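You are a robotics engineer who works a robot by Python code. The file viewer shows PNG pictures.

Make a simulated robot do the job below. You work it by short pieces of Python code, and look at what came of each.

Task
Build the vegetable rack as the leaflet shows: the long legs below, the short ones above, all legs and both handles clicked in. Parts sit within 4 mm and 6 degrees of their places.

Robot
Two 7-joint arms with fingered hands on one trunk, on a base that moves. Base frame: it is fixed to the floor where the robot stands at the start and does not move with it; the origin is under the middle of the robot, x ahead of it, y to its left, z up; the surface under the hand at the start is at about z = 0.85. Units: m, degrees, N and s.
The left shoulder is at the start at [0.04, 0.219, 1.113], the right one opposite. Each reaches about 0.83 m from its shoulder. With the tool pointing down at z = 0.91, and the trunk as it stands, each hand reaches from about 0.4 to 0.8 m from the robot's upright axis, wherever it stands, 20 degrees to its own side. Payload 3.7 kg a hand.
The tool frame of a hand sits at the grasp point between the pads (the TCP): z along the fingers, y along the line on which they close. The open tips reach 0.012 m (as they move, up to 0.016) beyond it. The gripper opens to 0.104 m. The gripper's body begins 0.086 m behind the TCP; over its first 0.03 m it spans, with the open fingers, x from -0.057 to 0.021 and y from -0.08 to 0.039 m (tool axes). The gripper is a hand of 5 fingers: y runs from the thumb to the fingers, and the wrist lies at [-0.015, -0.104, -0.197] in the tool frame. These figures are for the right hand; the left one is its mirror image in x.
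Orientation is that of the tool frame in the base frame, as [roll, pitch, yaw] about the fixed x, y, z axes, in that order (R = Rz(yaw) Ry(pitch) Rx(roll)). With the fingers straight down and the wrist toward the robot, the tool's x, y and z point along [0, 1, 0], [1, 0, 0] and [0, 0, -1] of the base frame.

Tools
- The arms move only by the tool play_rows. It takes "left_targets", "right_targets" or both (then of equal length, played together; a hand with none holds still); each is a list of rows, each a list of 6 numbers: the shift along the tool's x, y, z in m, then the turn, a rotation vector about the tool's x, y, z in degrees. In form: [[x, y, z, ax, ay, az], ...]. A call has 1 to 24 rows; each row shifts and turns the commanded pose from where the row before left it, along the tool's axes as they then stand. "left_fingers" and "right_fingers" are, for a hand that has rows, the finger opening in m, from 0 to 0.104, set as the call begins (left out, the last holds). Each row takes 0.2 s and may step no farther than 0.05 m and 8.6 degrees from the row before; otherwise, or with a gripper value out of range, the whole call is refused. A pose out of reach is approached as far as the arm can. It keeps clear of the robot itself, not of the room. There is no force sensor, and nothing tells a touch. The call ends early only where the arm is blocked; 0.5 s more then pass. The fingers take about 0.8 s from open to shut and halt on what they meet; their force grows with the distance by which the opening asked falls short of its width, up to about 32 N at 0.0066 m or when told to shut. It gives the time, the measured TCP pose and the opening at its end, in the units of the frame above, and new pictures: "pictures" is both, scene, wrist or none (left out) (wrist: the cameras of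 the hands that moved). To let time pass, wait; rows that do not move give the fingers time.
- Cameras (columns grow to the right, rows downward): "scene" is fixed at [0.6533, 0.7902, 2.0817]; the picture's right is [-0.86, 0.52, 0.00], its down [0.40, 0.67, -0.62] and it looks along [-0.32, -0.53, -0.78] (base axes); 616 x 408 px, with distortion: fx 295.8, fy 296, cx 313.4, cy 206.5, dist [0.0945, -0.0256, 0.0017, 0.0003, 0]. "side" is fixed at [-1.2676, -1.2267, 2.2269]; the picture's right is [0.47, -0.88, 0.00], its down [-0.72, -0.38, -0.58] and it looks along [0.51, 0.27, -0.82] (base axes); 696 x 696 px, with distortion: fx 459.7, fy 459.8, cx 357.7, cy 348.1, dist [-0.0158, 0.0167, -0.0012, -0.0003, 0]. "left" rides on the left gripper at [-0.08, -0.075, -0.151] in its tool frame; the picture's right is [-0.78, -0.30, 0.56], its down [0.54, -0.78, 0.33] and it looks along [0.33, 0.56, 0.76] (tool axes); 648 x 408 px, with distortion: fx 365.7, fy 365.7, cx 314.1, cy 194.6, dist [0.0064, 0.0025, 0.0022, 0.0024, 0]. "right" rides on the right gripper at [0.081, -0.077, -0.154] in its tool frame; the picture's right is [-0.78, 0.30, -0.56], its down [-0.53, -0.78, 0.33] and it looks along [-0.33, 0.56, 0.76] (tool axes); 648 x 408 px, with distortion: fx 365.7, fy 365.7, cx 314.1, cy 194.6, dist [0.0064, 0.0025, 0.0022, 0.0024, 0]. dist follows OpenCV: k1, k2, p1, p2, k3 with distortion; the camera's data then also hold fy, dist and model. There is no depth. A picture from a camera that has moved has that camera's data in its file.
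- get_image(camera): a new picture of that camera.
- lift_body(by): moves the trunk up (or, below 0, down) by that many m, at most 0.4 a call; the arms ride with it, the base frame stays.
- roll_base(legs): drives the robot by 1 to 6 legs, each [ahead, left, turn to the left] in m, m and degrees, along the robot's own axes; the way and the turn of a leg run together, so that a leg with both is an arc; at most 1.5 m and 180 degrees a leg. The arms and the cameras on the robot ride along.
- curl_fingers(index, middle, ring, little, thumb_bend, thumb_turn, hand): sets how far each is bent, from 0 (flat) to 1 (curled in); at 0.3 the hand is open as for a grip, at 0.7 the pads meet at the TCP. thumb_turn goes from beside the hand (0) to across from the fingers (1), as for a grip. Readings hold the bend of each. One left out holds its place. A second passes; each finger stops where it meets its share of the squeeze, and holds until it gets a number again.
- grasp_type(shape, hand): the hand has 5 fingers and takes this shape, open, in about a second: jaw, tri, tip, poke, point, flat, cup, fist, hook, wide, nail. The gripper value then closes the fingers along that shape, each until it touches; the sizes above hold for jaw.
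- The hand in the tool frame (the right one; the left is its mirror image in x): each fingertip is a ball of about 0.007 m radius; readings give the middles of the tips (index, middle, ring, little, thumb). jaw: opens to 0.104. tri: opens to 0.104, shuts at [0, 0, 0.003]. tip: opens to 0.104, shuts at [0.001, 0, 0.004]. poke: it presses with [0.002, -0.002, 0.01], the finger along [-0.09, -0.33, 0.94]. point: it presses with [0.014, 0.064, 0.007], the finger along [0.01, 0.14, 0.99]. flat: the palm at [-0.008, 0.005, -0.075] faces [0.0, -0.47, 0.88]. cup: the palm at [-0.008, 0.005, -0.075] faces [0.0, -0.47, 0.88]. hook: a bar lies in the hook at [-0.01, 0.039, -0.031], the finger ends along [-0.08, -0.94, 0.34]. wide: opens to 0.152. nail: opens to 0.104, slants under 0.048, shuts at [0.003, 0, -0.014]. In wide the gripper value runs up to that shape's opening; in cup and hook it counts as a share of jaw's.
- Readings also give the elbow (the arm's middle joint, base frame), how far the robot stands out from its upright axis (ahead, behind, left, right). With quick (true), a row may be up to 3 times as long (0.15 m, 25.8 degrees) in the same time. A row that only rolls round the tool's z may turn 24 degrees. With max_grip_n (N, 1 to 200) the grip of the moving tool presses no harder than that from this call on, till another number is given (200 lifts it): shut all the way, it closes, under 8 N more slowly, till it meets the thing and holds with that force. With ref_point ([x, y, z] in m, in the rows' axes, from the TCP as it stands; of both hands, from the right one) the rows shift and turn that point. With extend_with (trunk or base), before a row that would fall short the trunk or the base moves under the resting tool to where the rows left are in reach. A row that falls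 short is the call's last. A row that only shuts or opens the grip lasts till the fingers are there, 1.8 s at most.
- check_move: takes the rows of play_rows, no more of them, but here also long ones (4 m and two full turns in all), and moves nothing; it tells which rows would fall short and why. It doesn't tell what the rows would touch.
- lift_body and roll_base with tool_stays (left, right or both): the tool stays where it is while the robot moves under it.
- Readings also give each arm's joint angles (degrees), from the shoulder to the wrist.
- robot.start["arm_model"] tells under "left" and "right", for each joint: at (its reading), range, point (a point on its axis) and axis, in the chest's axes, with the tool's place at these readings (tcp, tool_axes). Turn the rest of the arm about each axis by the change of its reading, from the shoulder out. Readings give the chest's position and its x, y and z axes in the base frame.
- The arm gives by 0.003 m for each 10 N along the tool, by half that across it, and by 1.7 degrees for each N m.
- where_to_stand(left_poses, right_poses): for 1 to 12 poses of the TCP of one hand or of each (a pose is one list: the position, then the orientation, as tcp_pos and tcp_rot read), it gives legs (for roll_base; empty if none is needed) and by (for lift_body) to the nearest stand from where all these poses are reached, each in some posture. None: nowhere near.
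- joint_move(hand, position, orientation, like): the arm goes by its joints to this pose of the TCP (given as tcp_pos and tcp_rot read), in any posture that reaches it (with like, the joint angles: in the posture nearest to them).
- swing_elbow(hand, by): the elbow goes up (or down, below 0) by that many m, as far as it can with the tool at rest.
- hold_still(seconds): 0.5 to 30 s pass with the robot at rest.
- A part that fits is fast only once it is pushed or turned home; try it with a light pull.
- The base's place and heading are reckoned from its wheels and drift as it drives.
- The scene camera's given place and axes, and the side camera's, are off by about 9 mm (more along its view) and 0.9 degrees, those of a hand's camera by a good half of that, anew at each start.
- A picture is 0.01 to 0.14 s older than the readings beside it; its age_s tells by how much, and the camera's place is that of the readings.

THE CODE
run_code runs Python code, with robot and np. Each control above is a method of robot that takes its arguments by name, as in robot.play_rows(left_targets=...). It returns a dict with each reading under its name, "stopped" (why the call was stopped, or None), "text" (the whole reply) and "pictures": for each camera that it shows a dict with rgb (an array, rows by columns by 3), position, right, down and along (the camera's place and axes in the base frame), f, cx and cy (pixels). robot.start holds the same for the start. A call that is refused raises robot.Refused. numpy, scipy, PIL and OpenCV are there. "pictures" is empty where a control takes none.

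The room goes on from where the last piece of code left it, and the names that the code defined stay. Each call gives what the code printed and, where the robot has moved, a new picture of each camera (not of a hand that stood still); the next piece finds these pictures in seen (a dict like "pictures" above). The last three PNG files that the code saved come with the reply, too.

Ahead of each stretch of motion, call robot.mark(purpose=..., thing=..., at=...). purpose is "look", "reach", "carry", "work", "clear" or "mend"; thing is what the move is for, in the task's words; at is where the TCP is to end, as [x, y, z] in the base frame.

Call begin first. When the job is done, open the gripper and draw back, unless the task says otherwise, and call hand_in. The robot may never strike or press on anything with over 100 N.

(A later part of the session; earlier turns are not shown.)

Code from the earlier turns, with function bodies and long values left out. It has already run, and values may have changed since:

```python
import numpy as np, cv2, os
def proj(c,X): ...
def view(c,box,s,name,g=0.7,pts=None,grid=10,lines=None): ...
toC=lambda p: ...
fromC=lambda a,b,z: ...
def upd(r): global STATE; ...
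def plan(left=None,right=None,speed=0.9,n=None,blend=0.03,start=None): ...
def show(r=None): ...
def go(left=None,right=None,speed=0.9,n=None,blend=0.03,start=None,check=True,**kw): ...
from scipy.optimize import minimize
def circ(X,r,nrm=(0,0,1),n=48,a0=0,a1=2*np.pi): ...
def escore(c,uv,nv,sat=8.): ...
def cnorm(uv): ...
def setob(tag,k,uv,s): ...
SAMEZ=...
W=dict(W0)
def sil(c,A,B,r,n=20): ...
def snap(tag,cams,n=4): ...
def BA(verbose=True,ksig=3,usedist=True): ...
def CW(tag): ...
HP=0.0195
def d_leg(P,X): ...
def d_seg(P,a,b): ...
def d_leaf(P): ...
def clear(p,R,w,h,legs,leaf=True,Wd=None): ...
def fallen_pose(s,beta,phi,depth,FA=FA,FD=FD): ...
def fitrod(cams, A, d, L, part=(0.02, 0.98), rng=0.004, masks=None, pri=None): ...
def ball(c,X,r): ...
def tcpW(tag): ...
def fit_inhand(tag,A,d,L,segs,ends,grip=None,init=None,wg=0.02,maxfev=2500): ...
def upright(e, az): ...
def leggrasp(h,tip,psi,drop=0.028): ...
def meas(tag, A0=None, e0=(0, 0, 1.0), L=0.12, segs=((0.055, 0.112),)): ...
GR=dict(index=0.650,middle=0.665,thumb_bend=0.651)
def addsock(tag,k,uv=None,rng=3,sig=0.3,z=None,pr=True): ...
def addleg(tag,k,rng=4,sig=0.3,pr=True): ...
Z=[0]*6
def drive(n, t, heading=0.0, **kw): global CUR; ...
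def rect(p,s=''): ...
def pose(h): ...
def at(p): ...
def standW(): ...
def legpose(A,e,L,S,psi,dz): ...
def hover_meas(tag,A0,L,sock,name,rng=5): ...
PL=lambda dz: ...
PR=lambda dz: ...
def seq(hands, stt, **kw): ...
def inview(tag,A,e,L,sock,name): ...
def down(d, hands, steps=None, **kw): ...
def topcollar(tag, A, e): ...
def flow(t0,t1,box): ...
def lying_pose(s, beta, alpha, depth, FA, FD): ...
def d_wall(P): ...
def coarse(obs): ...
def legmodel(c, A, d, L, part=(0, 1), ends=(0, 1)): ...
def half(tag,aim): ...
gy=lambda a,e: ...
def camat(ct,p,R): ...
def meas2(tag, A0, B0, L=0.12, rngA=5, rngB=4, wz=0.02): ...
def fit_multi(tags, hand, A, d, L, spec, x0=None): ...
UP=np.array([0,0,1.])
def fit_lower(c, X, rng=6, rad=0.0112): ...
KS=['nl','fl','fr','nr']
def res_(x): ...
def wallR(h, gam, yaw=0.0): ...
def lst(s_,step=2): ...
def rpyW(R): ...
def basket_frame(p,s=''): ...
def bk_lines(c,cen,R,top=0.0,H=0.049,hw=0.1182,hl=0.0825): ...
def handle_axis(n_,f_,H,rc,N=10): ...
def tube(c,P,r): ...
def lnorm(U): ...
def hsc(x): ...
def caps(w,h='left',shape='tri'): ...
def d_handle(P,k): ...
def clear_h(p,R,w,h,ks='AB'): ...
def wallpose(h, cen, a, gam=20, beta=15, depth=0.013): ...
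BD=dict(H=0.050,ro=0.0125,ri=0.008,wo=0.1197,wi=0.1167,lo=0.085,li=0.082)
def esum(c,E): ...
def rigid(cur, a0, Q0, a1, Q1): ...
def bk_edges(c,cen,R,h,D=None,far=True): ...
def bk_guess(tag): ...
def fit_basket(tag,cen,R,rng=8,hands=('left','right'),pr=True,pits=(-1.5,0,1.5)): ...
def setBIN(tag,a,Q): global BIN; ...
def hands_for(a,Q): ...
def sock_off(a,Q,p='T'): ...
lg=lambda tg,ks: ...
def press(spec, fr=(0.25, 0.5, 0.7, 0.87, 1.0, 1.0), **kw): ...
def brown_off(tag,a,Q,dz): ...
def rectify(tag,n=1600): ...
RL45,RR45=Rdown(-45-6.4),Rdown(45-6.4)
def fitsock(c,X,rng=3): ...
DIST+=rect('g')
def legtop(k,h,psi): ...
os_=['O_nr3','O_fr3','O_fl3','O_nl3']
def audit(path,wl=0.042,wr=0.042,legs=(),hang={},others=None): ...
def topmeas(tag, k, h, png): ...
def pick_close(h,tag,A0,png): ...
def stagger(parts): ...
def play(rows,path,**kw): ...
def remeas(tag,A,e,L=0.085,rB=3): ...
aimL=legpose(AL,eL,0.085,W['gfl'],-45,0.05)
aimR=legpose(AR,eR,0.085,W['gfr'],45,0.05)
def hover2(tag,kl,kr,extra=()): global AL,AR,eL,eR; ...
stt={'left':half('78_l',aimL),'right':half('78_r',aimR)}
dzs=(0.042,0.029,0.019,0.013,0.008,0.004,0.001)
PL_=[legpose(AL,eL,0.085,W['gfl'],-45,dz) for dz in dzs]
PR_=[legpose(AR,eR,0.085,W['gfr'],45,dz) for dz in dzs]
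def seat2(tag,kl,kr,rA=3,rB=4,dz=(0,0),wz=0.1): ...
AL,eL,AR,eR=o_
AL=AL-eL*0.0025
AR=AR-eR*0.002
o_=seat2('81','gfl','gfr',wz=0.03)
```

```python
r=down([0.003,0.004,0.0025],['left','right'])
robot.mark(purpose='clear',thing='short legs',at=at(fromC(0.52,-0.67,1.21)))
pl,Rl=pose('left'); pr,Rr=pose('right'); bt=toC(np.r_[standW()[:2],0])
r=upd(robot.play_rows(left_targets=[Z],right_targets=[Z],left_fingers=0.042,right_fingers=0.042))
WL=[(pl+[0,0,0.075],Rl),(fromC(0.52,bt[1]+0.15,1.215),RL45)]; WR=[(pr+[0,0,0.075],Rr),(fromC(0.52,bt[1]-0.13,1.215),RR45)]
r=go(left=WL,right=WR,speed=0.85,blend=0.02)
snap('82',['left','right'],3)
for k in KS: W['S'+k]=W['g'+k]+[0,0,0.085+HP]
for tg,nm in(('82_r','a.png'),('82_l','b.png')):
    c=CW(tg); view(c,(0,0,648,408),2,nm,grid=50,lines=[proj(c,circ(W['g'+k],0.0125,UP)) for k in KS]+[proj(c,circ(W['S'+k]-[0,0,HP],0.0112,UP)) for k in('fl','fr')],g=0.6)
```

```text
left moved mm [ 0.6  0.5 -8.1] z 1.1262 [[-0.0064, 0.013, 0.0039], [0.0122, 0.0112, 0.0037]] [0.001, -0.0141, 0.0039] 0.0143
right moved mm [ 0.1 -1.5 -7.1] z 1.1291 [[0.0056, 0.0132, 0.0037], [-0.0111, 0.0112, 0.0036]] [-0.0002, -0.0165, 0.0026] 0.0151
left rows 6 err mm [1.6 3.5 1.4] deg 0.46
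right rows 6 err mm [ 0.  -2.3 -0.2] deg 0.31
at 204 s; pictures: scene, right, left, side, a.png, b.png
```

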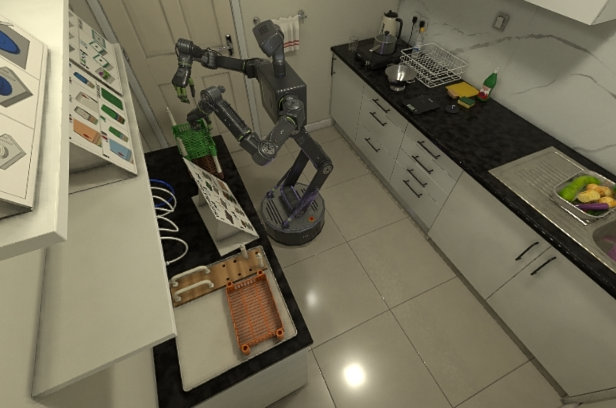

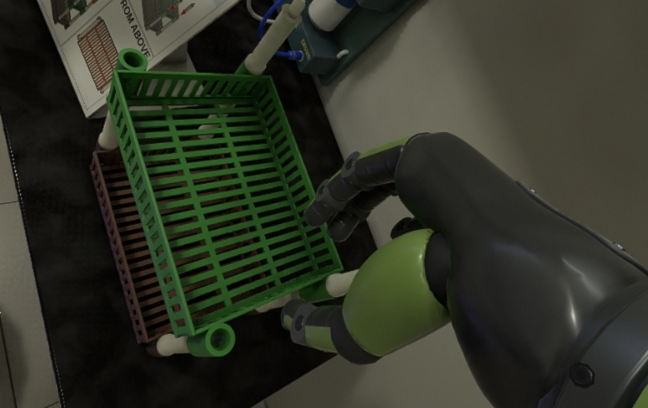

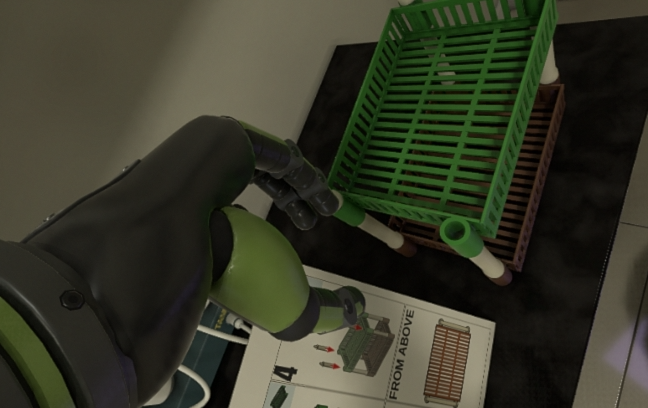

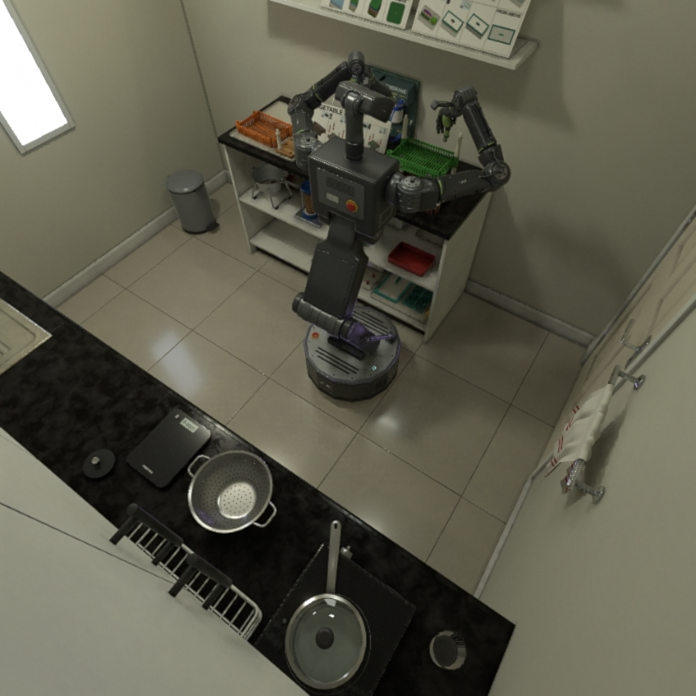

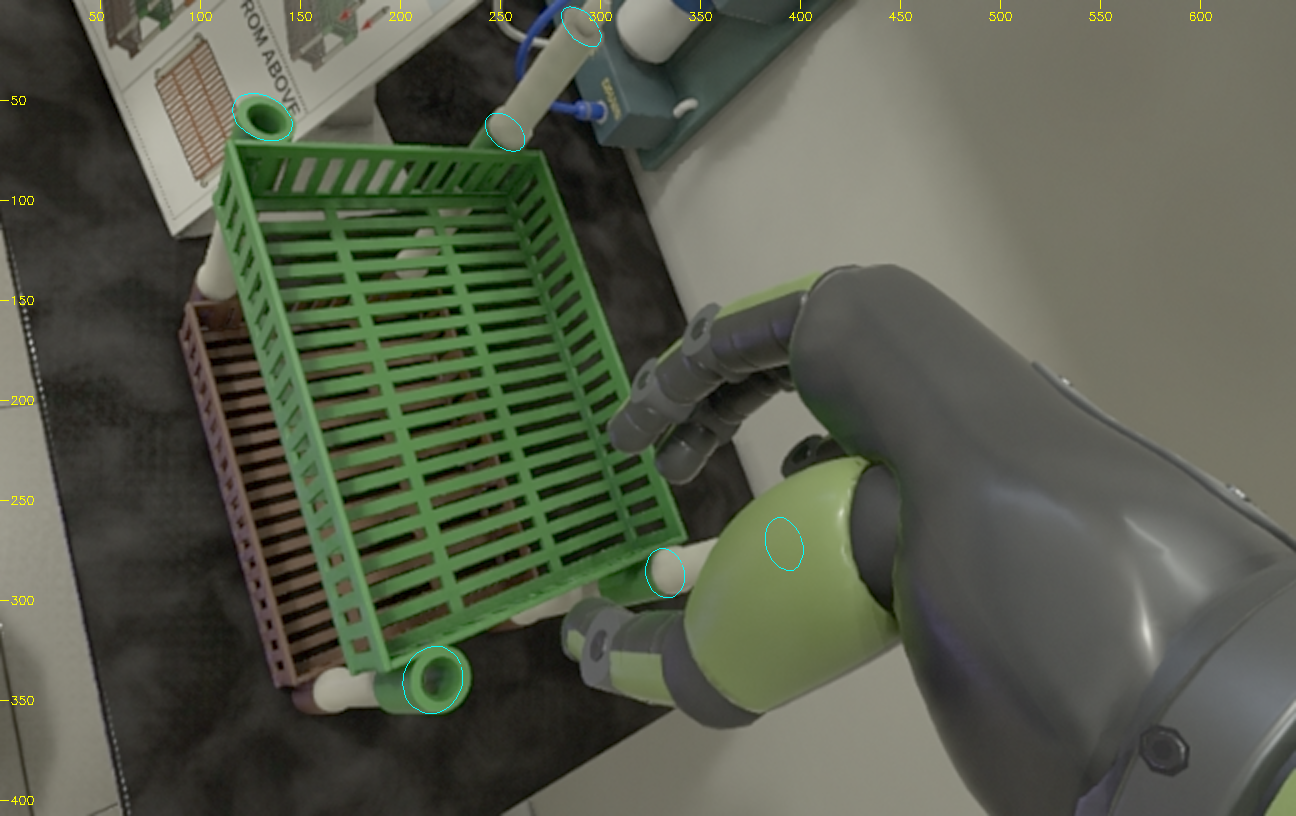

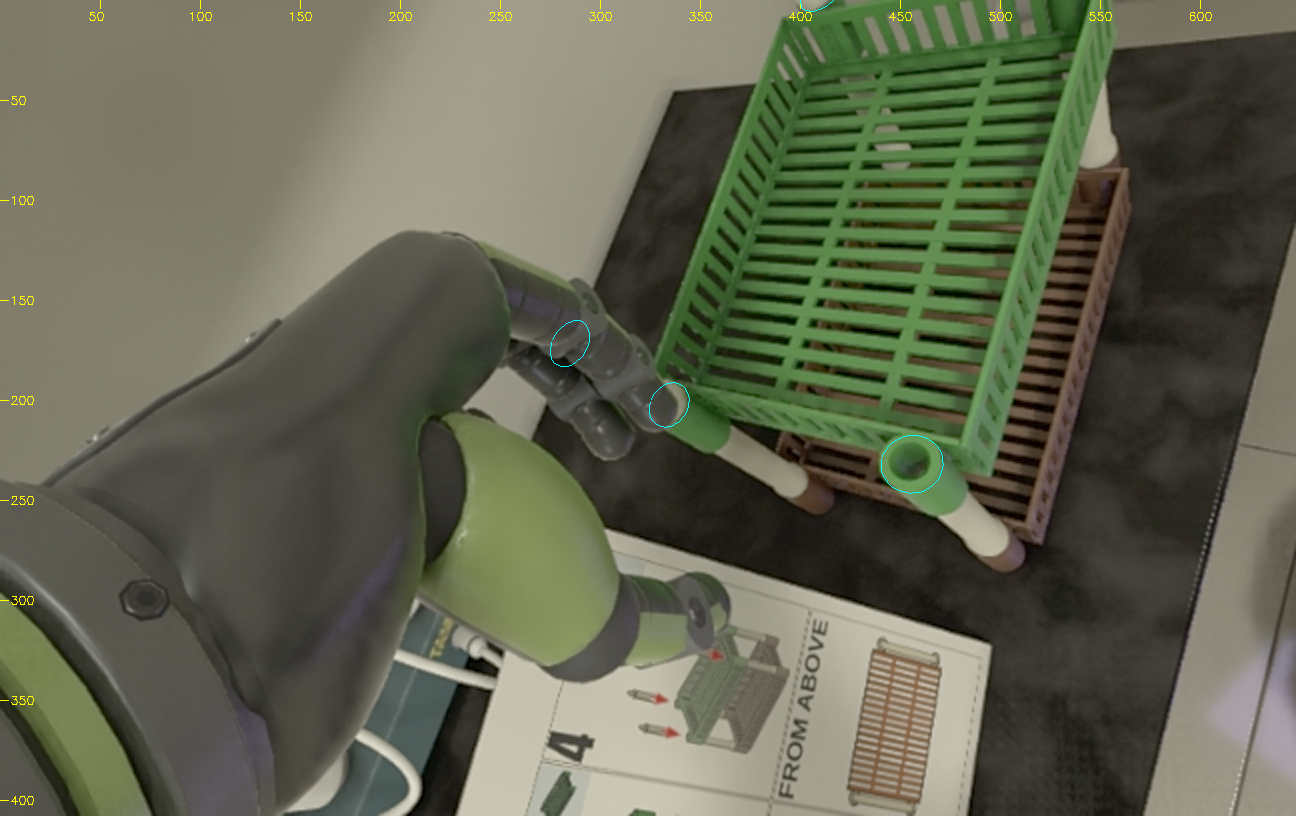

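```python
for k in KS: W['g'+k+'2']=W['g'+k].copy()
addsock('82_r','gnl2',rng=4); addsock('82_r','gnr2',rng=4); addsock('82_l','gnl2',rng=4)
f=fit_lower(CW('82_r'),W['gfl2'],rng=3); setob('82_r','gfl2',f['uv'],0.5); print(f['d'],f['score'])
DIST+=rect('g','2'); SAMEZ.append(['g'+k+'2' for k in KS]+['gnl'])
for tg,k in(('82_l','nl'),('82_l','fl'),('82_r','nr')):
    f=fit_lower(CW(tg),W['T'+k]-[0,0,0.1395],rng=3); print(tg,k,f['d'].round(1),round(f['score'],1))
_=BA(ksig=5,verbose=False); print({k:((toC(W['g'+k+'2'])-toC(W['T'+k]))*1000).round(1) for k in KS})
robot.mark(purpose='reach',thing='third short leg',at=at(legtop('B1','right',45)[0]))
r=drive(0.025,0.178)
snap('83',['left','right'],3)
ks=['A2','B1']
for tg,nm in(('83_r','a.png'),('83_l','b.png')):
    c=CW(tg); view(c,(0,0,648,408),2,nm,grid=50,lines=[proj(c,circ(W[k]-[0,0,HP],0.0112,UP)) for k in ks]+[proj(c,circ(W[k],0.0125,UP)) for k in os_],g=0.6)
    print(tg,{k:proj(c,W[k])[0].round() for k in ks+os_})
```

```text
82_r gnl2 [2.  1.2] 1.99
82_r gnr2 [ 3.8 -0.1] 2.02
82_l gnl2 [-1.  -1.3] 1.81
[0.9473 0.3456] 9.358227958834977
82_l nl [-1.1 -0.9] 10.1
82_l fl [-0.7  1. ] 10.5
82_r nr [ 5.  -1.3] 8.9
{'nl': array([ 0.5, -1.1, 30.3]), 'fl': array([ 0.3,  1.1, 30.2]), 'fr': array([ 1.9,  1.1, 30. ]), 'nr': array([ 4.8, -1.1, 30.1])}
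drove [-0.029  0.718] 0.5 now [0.031 0.164 0.   ] -7.5 None
83_r {'A2': array([196., 217.]), 'B1': array([133., 166.]), 'O_nr3': array([127., 153.]), 'O_fr3': array([221., 148.]), 'O_fl3': array([179.,   3.]), 'O_nl3': array([ 87., -16.])}
83_l {'A2': array([468., 130.]), 'B1': array([498., 192.]), 'O_nr3': array([483., 246.]), 'O_fr3': array([390., 218.]), 'O_fl3': array([322., 398.]), 'O_nl3': array([410., 465.])}
at 209 s; pictures: scene, right, left, side, a.png, b.png
```

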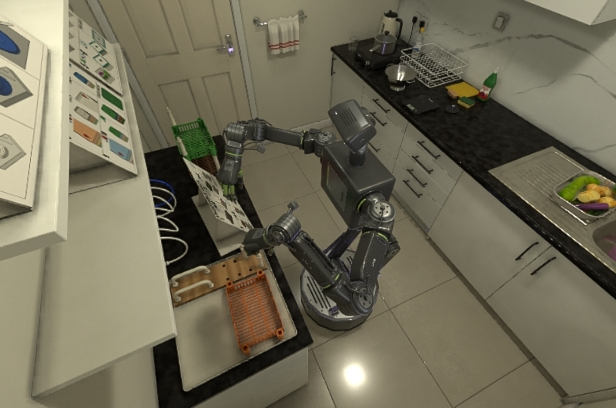

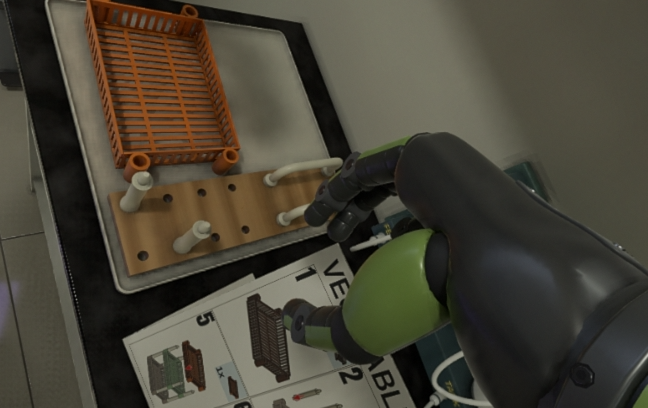

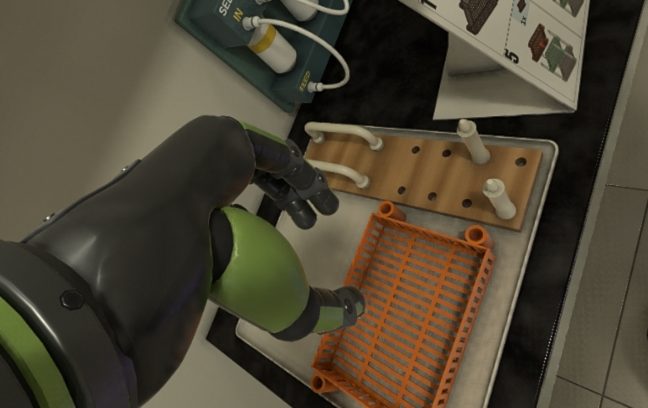

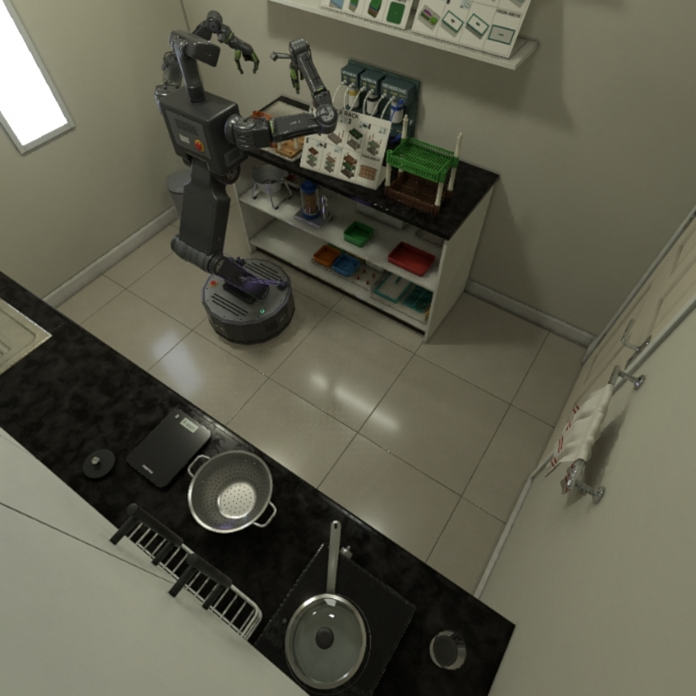

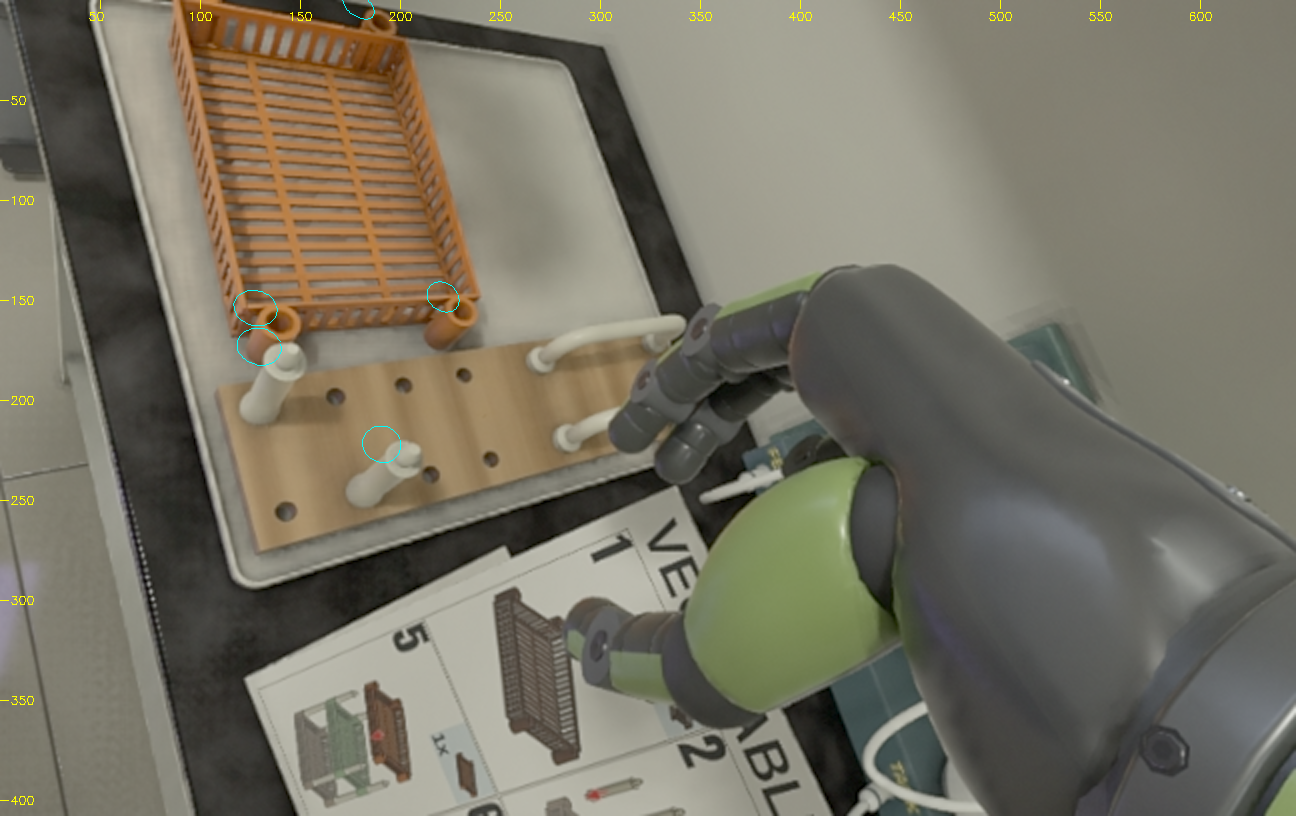

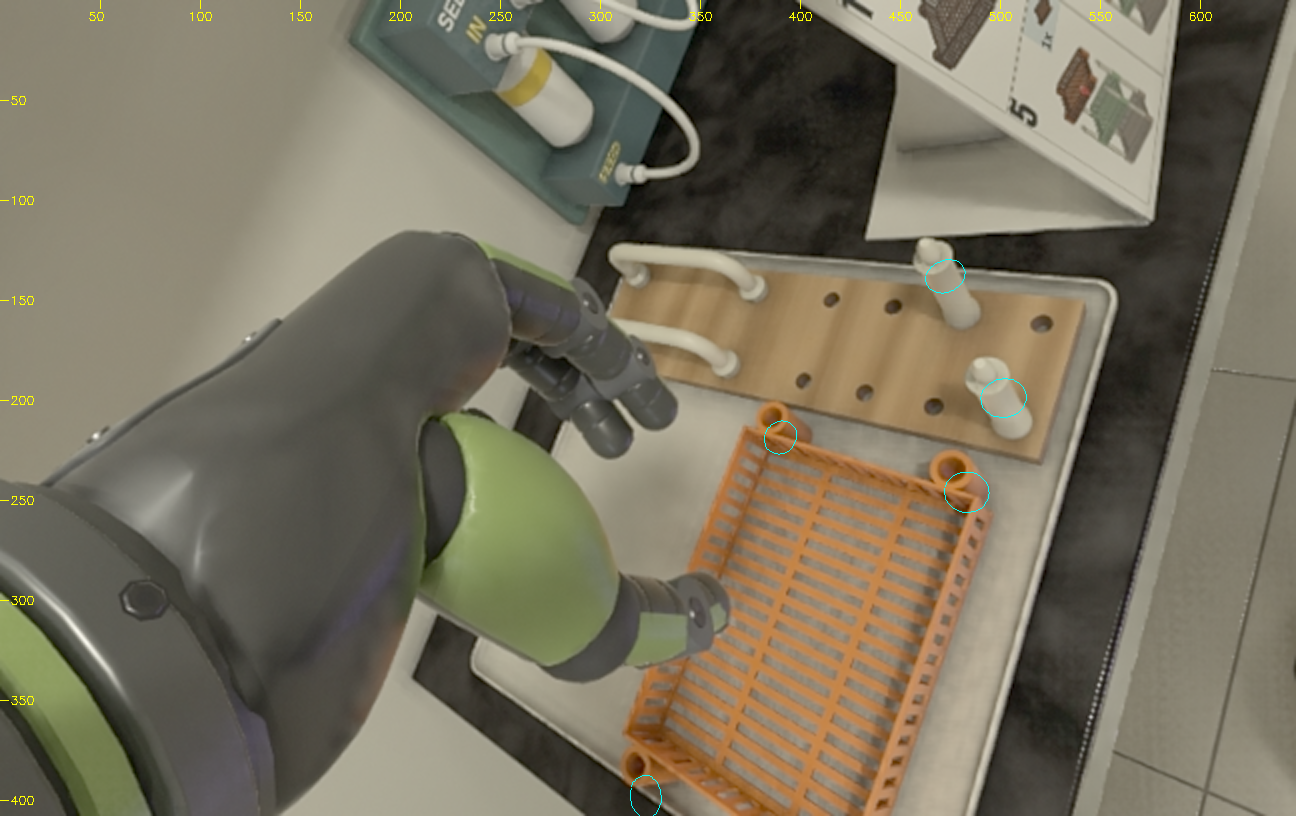

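```python
coarse([('83_l','O_nr3',(475,235)),('83_l','O_fr3',(386.5,208.5)),('83_l','O_fl3',(318.5,384)),('83_l','B1',(490,182)),('83_l','A2',(462,121)),('83_r','O_nr3',(138.5,161.5)),('83_r','O_fr3',(230,157)),('83_r','A2',(208,225))])
for tg in('83_l','83_r'):
    for k in('A2','B1'): addleg(tg,k,rng=3)
    for k in('O_nr3','O_fr3'): addsock(tg,k)
addsock('83_l','O_fl3')
_=BA(ksig=5); print(toC(np.r_[standW()[:2],0]),{k:toC(W[k]).round(4) for k in('A2','B1')})
gB1=legtop('B1','right',45)
WR=[(fromC(0.485,0.16,1.10),RR45),(gB1[0]+[0,0,0.075],RR45),gB1]
rows,path=plan(right=WR,speed=0.8,blend=0.025,start={'right':tcpW('83_r')}); audit(path,legs=['A2','B1'])
r=play(rows,path)
snap('84',['right'],3)
AR,eR=topmeas('84_r','B1','right','a.png')
```

```text
stand [-0.006   0.0065  0.0059] 0.34 rms 0.8
83_l A2 [-0.5  0.1] 2.06
83_l B1 [-0.8  0.3] 1.82
83_l O_nr3 [-0.9  0.1] 1.93
83_l O_fr3 [-0.6 -0.3] 1.88
83_r A2 [ 0.1 -0.2] 1.73
83_r B1 [ 0.2 -0.6] 2.11
83_r O_nr3 [ 0.6 -0.4] 2.08
83_r O_fr3 [0.5 0.2] 1.97
83_l O_fl3 [-1.3 -0.7] 1.92
left [ -5.    4.6 -16.2] [-0.18 -0.52 -0.24] +- [0.3 0.3 0.4] [0.05 0.05 0.06]
right [ -2.   -0.9 -13.2] [0.17 0.27 0.18] +- [0.4 0.4 0.4] [0.06 0.06 0.07]
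0_r 3 rms 0.47 worst br_nl [-0.8 -0.8] pose noise [ 0. -0.  0.] [-0.01 -0.    0.01]
83_l 5 rms 0.05 worst O_fl3 [ 0.1 -0.1] pose noise [-0.   0.  -0.2] [ 0.    0.02 -0.02]
83_r 4 rms 0.07 worst B1 [0.1 0.1] pose noise [ 0. -0. -0.] [0.   0.   0.02]
[0.0236 0.1666 0.    ] {'A2': array([0.5359, 0.1212, 0.9788]), 'B1': array([0.4859, 0.1912, 0.9787])}
 0 hands 182 | right [0.489 0.051 1.206] leaf 113m leaf 113
 1 hands 165 | right [0.488 0.07  1.187] leaf 105m leaf 105
 2 hands 145 | right [0.487 0.096 1.162] leaf 102l leaf 102
 3 hands 125 | right [0.486 0.122 1.137] leaf 96l leaf 96
 4 hands 108 | right [0.485 0.148 1.111] leaf 101l leaf 101
 5 hands 101 | right [0.485 0.167 1.082] B1 93i leaf 109
 6 hands 110 | right [0.485 0.179 1.048] B1 60i leaf 113
 7 hands 128 | right [0.485 0.19  1.014] B1 33i leaf 116
 8 hands 144 | right [0.485 0.192 0.979] B1 15t leaf 109
 9 hands 159 | right [0.485 0.192 0.951] B1 11t leaf 101
10 hands 166 | right [0.485 0.192 0.939] B1 11t leaf 97
right rows 11 err mm [ 2.  -0.5  1. ] deg 0.25
84_r B1 [0.1 0.3] 1.46
84_r model [-0.0003 -0.0014 -0.0198] seen [-0.0003 -0.0016 -0.0199] [-0.0007 -0.0011  0.0651] 11.2
at 212 s; pictures: scene, right, side, a.png
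```

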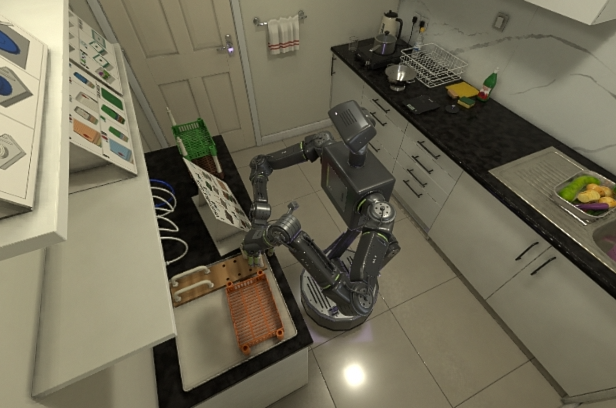

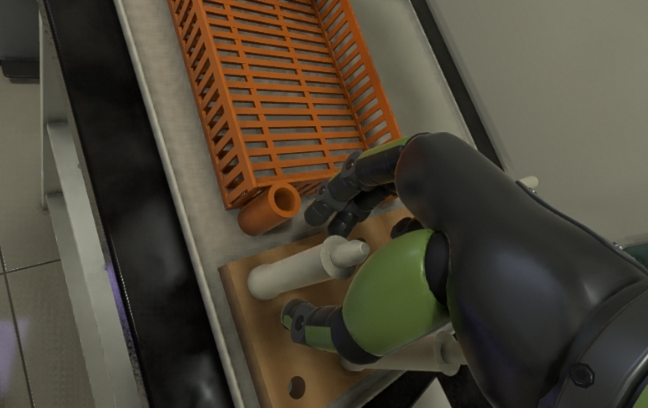

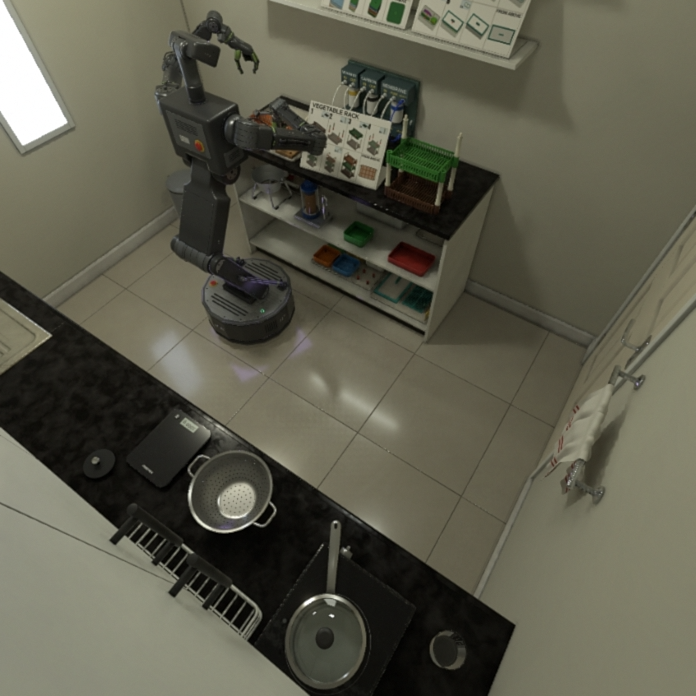

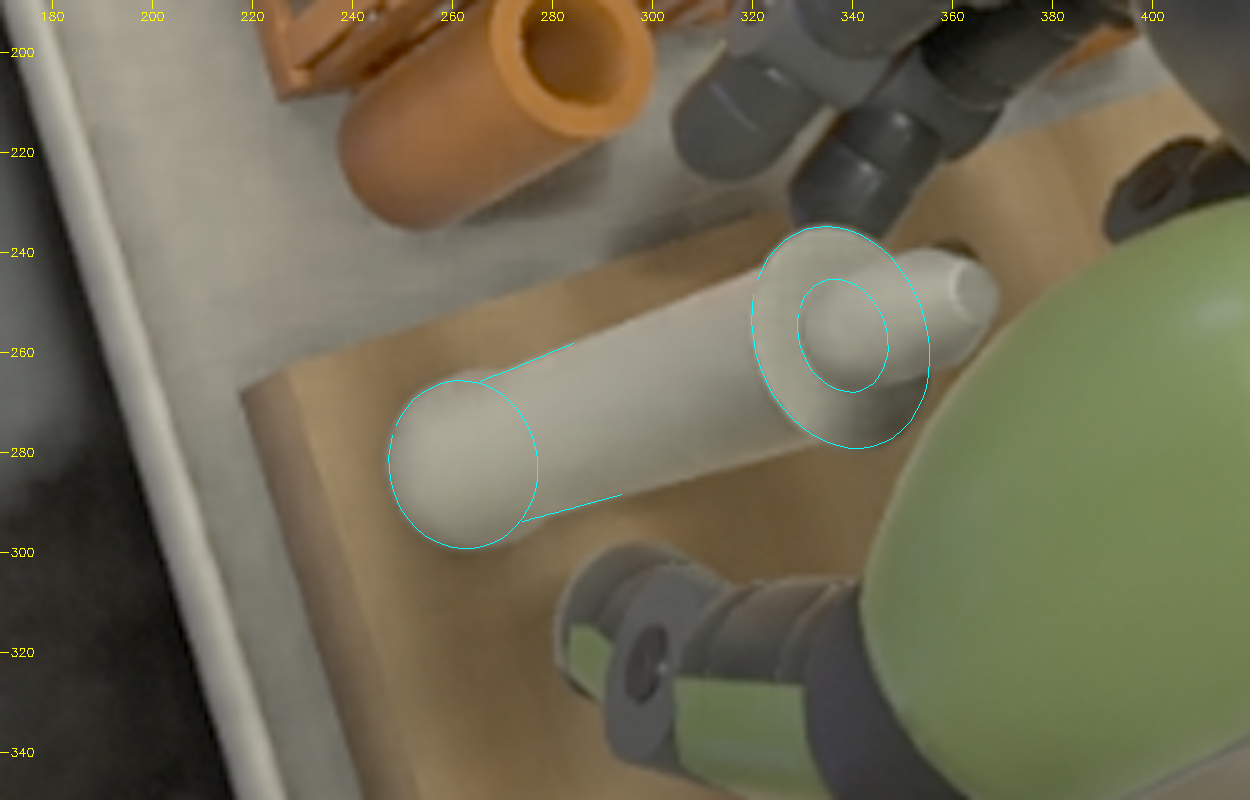

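```python
import time
names="upd show pose at standW Rdown upright legpose legtop plan go stagger play audit seq down press drive half Z reach summ clear clear_h d_handle hand_pts d_leaf d_leg snap CW CTool tcpW camat proj onz view circ sil escore cnorm lnorm fitleg fitsock fit_lower addleg addsock setob coarse BA rect meas2 remeas topmeas pick_close hover2 seat2 basket_frame bk_lines bk_edges fit_basket brown_off wallpose rigid setBIN hands_for bk_guess sock_off fit_multi fit_inhand handle_axis tube toC fromC rpyW".split()
print(BD); print(GR)
for k,v in W.items(): print(k,np.round(toC(v),4))
show()
```

```text
{'H': 0.0493, 'ro': 0.012499999999999994, 'ri': 0.0084, 'wo': 0.12, 'wi': 0.117, 'lo': 0.085, 'li': 0.082}
{'index': 0.65, 'middle': 0.665, 'thumb_bend': 0.651}
A1 [0.4861 0.1211 1.0136]
A2 [0.5359 0.1212 0.9788]
A3 [0.5861 0.1212 1.0135]
A4 [0.6359 0.1213 0.9789]
B1 [0.4859 0.1912 0.9787]
B2 [0.5363 0.1912 1.0135]
B3 [0.5853 0.191  0.9788]
B4 [0.6361 0.1912 1.0136]
O_nr [0.5075 0.2414 0.9062]
O_fr [0.6374 0.2358 0.9063]
G_nr [0.7154 0.2243 0.9061]
G_fr [0.8455 0.2244 0.9061]
hA_n [0.705  0.1209 0.8821]
hA_f [0.835  0.1198 0.882 ]
hB_n [0.7051 0.1908 0.8821]
hB_f [0.8351 0.1902 0.8821]
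leafTL [0.5962 0.051  1.1142]
leafBL [0.4451 0.0305 0.8547]
leafTR [ 0.6476 -0.3672  1.1143]
leafBR [ 0.4972 -0.386   0.8547]
br_nl [ 0.507  -0.4387  0.8998]
br_nr [ 0.5054 -0.7007  0.8998]
br_fr [ 0.6353 -0.7015  0.8997]
ctr_nr [ 0.414  -0.8251  0.8501]
hole [0.5362 0.1912 0.8735]
O_nr2 [0.5041 0.2422 0.9063]
O_fr2 [0.6341 0.2358 0.9066]
ftip [0.4913 0.2594 0.9231]
fcol [0.509  0.2514 0.9181]
O_nr3 [0.5039 0.2376 0.9062]
O_fr3 [0.6337 0.2324 0.9063]
O_nl3 [0.5146 0.4995 0.9061]
G_fl [0.8449 0.4864 0.9062]
br_fl [ 0.637  -0.4395  0.8996]
standR [ 0.689  -0.3629  0.8513]
Lfl [ 0.6366 -0.4395  1.0395]
Lfr [ 0.6334 -0.7001  1.0403]
O_fl3 [0.6444 0.4942 0.9063]
Lnl [ 0.5069 -0.439   1.0397]
Lnr [ 0.5052 -0.701   1.0397]
Tnl [ 0.5071 -0.4411  1.04  ]
Tfl [ 0.6372 -0.442   1.04  ]
Tfr [ 0.6352 -0.7039  1.0404]
Tnr [ 0.5052 -0.7031  1.0402]
G_nl [0.7148 0.4861 0.9063]
gnl [ 0.5063 -0.4412  1.0703]
gfl [ 0.6363 -0.4408  1.0704]
gfr [ 0.6372 -0.7028  1.0704]
gnr [ 0.5072 -0.7032  1.0703]
Snl [ 0.5063 -0.4412  1.1748]
Sfl [ 0.6363 -0.4408  1.1749]
Sfr [ 0.6372 -0.7028  1.1749]
Snr [ 0.5072 -0.7032  1.1748]
gnl2 [ 0.5076 -0.4422  1.0703]
gfl2 [ 0.6375 -0.4409  1.0703]
gfr2 [ 0.6372 -0.7028  1.0704]
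gnr2 [ 0.5101 -0.7042  1.0703]
t=211.7 stopped: None base [0.0487, 0.1592, -7.5] chest [0.0499, 0.1602, 1.2302]
  left [0.5302, 0.26, 1.2153] [179.8, 0.2, 38.6] w 0.0401 q [86.5, 45.5, -48.7, 105.0, 88.5, -92.0, 13.6] el [0.3698, 0.5587, 1.2297]
  right [0.5116, 0.1277, 0.9397] [-179.9, 0.2, 128.1] w 0.042 q [64.3, 25.3, -76.5, 104.9, 48.4, -65.7, 33.1] el [0.3092, -0.2132, 1.1108]
at 212 s; pictures: none, as the robot has not moved
```

```python
robot.mark(purpose='reach',thing='short leg',at=at(pose('right')[0]))
res=pick_close('right','85',AR,'a.png'); print(res)
if res: AR,eR=res
show()
```

```text
[[0.005, 0.0139, 0.0034], [-0.0113, 0.0129, 0.0037], [-0.0247, -0.0071, -0.0554], [-0.0362, -0.0086, -0.0621], [-0.0007, -0.0157, 0.0029]]
closed [-0.0004 -0.0003 -0.0201] [-0.0006  0.0002  0.0649] 11.3
right moved mm [-0.4 -0.9 26.9] z 0.9667 [[0.005, 0.0139, 0.0034], [-0.0113, 0.0129, 0.0037]] [-0.0007, -0.0157, 0.0029] 0.0145
lifted [-0.0004 -0.0004 -0.0202] [ 0.0001 -0.0004  0.0648] 11.9
(array([-0.0004, -0.0004, -0.0202]), array([ 0.0054, -0.0001,  1.    ]))
t=214.6 stopped: None base [0.0487, 0.1592, -7.5] chest [0.0485, 0.1604, 1.232]
  left [0.5301, 0.2599, 1.2152] [179.8, 0.2, 38.6] w 0.0401 q [86.4, 45.5, -48.7, 105.1, 88.4, -91.9, 13.6] el [0.3698, 0.5587, 1.2297]
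  right [0.51, 0.1269, 0.9667] [-179.9, 0.2, 128.1] w 0.0145 q [67.5, 25.6, -75.6, 106.5, 51.5, -68.1, 33.8] el [0.3162, -0.2145, 1.1257]
at 215 s; pictures: scene, right, side, a.png
```

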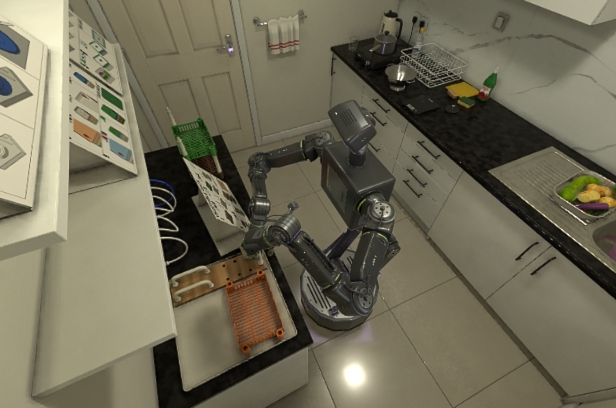

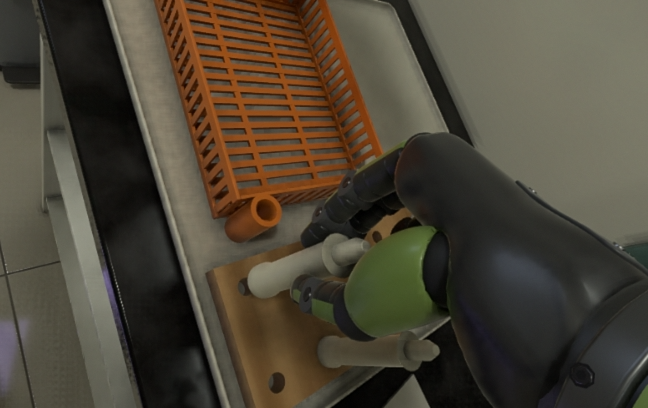

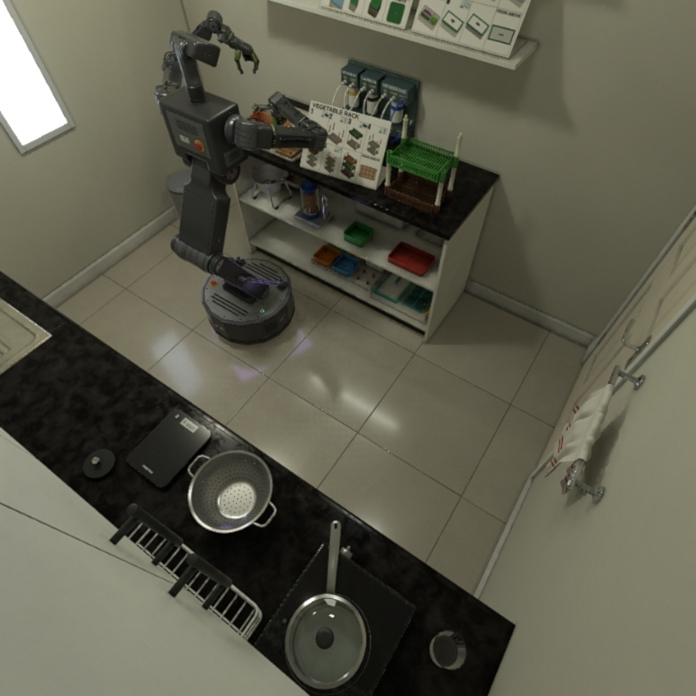

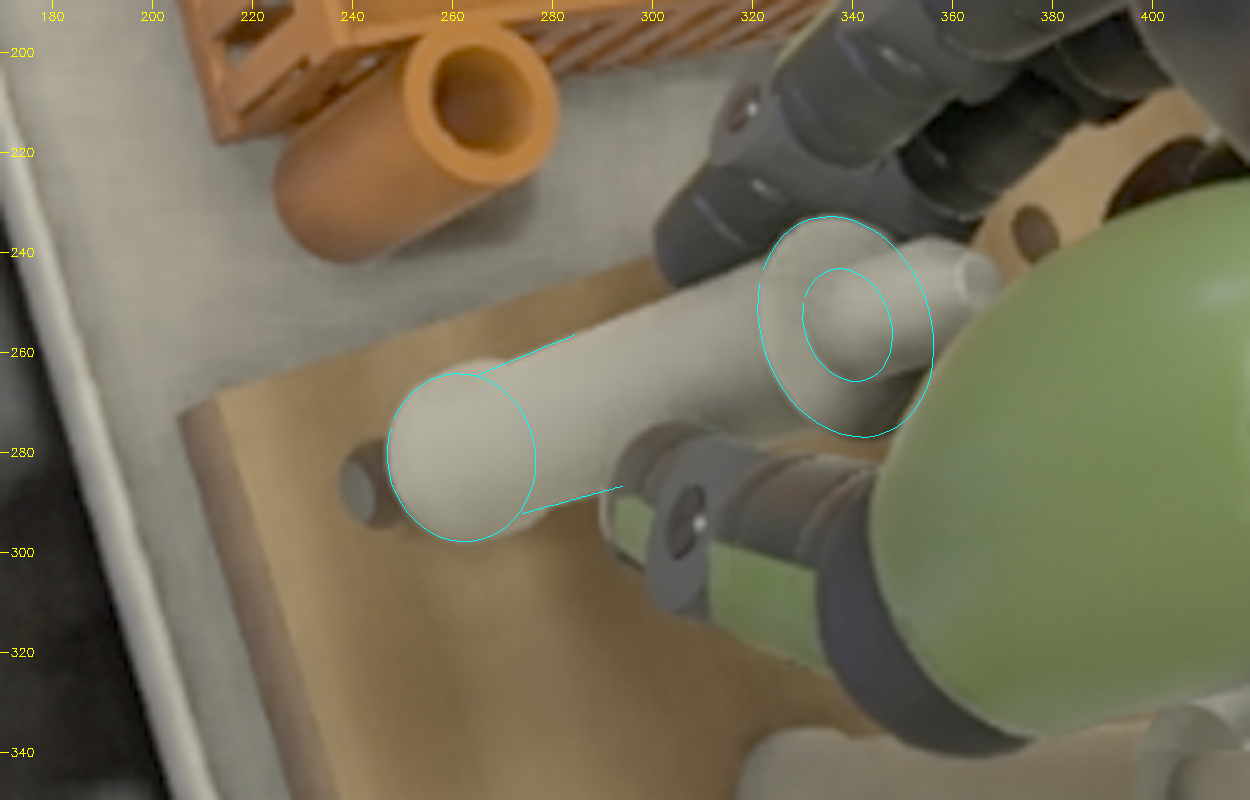

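```python
bt=toC(np.r_[standW()[:2],0]); print(bt)
pr_,Rr_=pose('right'); RcR=upright(eR,45-6.4+90) if False else None
print(np.round(Rr_,2)); print(np.round(upright(eR,45-6.4),2)); print(np.round(legtop('A2','left',-45)[1],2)); print(np.round(pose('left')[1],2))
pL,RL=legtop('A2','left',-45)
rows,path=stagger({'right':([(pr_+[0,0,0.10],Rr_),(fromC(0.49,0.14,1.17),Rr_),(fromC(0.505,bt[1]-0.14,1.24),upright(eR,45-6.4))],0,dict(speed=0.8)),
                   'left':([(fromC(0.53,0.22,1.10),RL),(pL+[0,0,0.075],RL)],8,dict(speed=0.8))})
audit(path,wl=0.042,wr=0.015,legs=('A2',),hang={'right':0.08})
print(robot.check_move(**rows)['text'][:300])
```

```text
[0.0236 0.1666 0.    ]
[[-0.63  0.78  0.  ]
 [ 0.78  0.63 -0.  ]
 [-0.   -0.   -1.  ]]
[[-0.62  0.78  0.  ]
 [ 0.78  0.62 -0.  ]
 [-0.01  0.   -1.  ]]
[[ 0.78  0.62  0.  ]
 [ 0.62 -0.78  0.  ]
 [ 0.    0.   -1.  ]]
[[ 0.77  0.63 -0.  ]
 [ 0.63 -0.77 -0.  ]
 [-0.    0.   -1.  ]]
 0 hands 144 | right [0.485 0.191 0.98 ] A2 55l leaf 109 | left [0.489 0.325 1.215] leaf 274i leaf 274
 1 hands 129 | right [0.485 0.191 1.009] A2 64leg leaf 116 | left [0.489 0.325 1.215] leaf 274i leaf 274
 2 hands 104 | right [0.485 0.191 1.046] A2 64leg leaf 123 | left [0.489 0.325 1.215] leaf 274i leaf 274
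 3 hands  87 | right [0.486 0.183 1.082] A2 68leg leaf 123 | left [0.489 0.325 1.215] leaf 274i leaf 274
 4 hands  88 | right [0.488 0.166 1.117] A2 74leg leaf 116 | left [0.489 0.325 1.215] leaf 274i leaf 274
 5 hands  95 | right [0.489 0.149 1.15 ] A2 94leg leaf 115 | left [0.489 0.325 1.215] leaf 274i leaf 274
 6 hands 117 | right [0.492 0.125 1.178] leaf 102leg leaf 102 | left [0.489 0.325 1.215] leaf 274i leaf 274
 7 hands 146 | right [0.496 0.094 1.198] leaf 89leg leaf 89 | left [0.489 0.325 1.215] leaf 274i leaf 274
 8 hands 169 | right [0.5   0.062 1.218] leaf 85leg leaf 85 | left [0.492 0.317 1.206] leaf 262i leaf 262
 9 hands 181 | right [0.504 0.038 1.233] leaf 89leg leaf 89 | left [0.499 0.299 1.187] leaf 237i leaf 237
10 hands 176 | right [0.505 0.027 1.24 ] leaf 93leg leaf 93 | left [0.508 0.276 1.162] leaf 205i leaf 205
11 hands 160 | right [0.505 0.027 1.24 ] leaf 93leg leaf 93 | left [0.517 0.253 1.136] leaf 173i leaf 173
12 hands 150 | right [0.505 0.027 1.24 ] leaf 93leg leaf 93 | left [0.526 0.229 1.11 ] leaf 142i leaf 142
13 hands 134 | right [0.505 0.027 1.24 ] leaf 93leg leaf 93 | left [0.531 0.204 1.086] A2 110i leaf 114
14 hands 110 | right [0.505 0.027 1.24 ] leaf 93leg leaf 93 | left [0.532 0.177 1.063] A2 78i leaf 85
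15 hands  92 | right [0.505 0.027 1.24 ] leaf 93leg leaf 93 | left [0.533 0.15  1.04 ] A2 51i leaf 58
16 hands  84 | right [0.505 0.027 1.24 ] leaf 93leg leaf 93 | left [0.534 0.13  1.022] A2 36i leaf 37
17 hands  81 | right [0.505 0.027 1.24 ] leaf 93leg leaf 93 | left [0.535 0.12  1.014] leaf 28i leaf 28
every row is in reach
left fingertips at the last pose, as now bent (base frame): [[0.561, 0.024, 1.01], [0.574, 0.035, 1.01], [0.565, 0.072, 1.069], [0.574, 0.08, 1.076], [0.531, 0.075, 1.01]]
right fingertips at the last pose, as now bent (base frame): [[0.517, -0.027, 1.236], [0.526, -0.04, 1.236
at 215 s; pictures: scene, side
```

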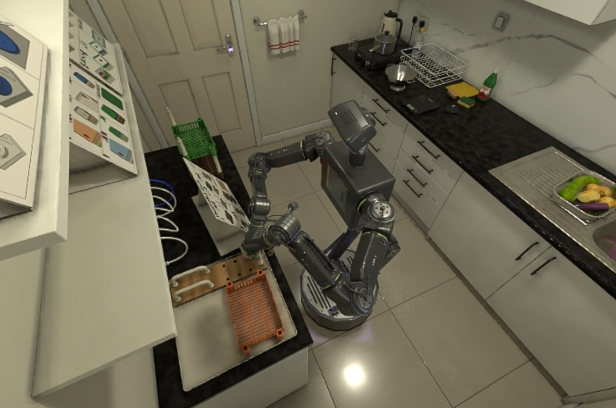

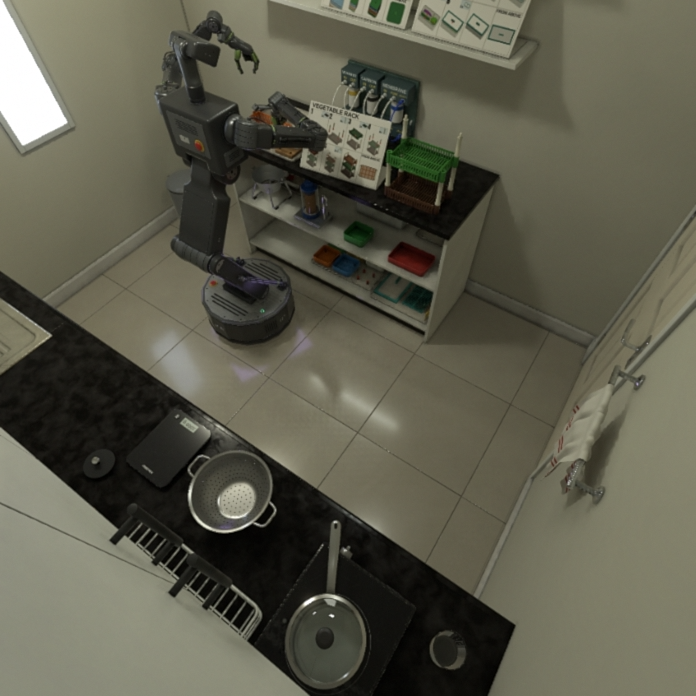

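```python
robot.mark(purpose='reach',thing='short leg',at=at(pL))
play(rows,path); aimL=path['left'][-1]
snap('86',['left','right'],3)
ln=addleg('86_l','A2',rng=6); print(toC(W['A2']).round(4))
AR,eR,b=remeas('86_r',AR,eR)
c=CW('86_l'); view(c,(180,120,480,340),4,'a.png',grid=20,lines=ln,g=0.6)
show()
```

```text
right rows 18 err mm [-4.1  1.1  1.1] deg 0.24
left rows 18 err mm [0.4 0.3 0.2] deg 0.20
86_l A2 [ 1.6 -1.1] 1.57
[0.5359 0.1212 0.9788]
86_r [-0.0003 -0.0001 -0.0201] [0.0052 0.0031 0.0646] 8.9
t=219.5 stopped: None base [0.0487, 0.1592, -7.5] chest [0.0498, 0.1604, 1.2342]
  left [0.5508, 0.0508, 1.014] [-180.0, 0.2, 38.0] w 0.0401 q [70.7, 18.0, -68.4, 93.8, 56.5, -71.9, 25.3] el [0.4113, 0.4151, 1.144]
  right [0.5053, -0.0374, 1.2411] [-180.0, 0.1, 128.1] w 0.0144 q [91.6, 40.6, -51.3, 99.2, 88.7, -93.1, 13.0] el [0.2849, -0.2854, 1.2529]
at 220 s; pictures: scene, right, left, side, a.png
```

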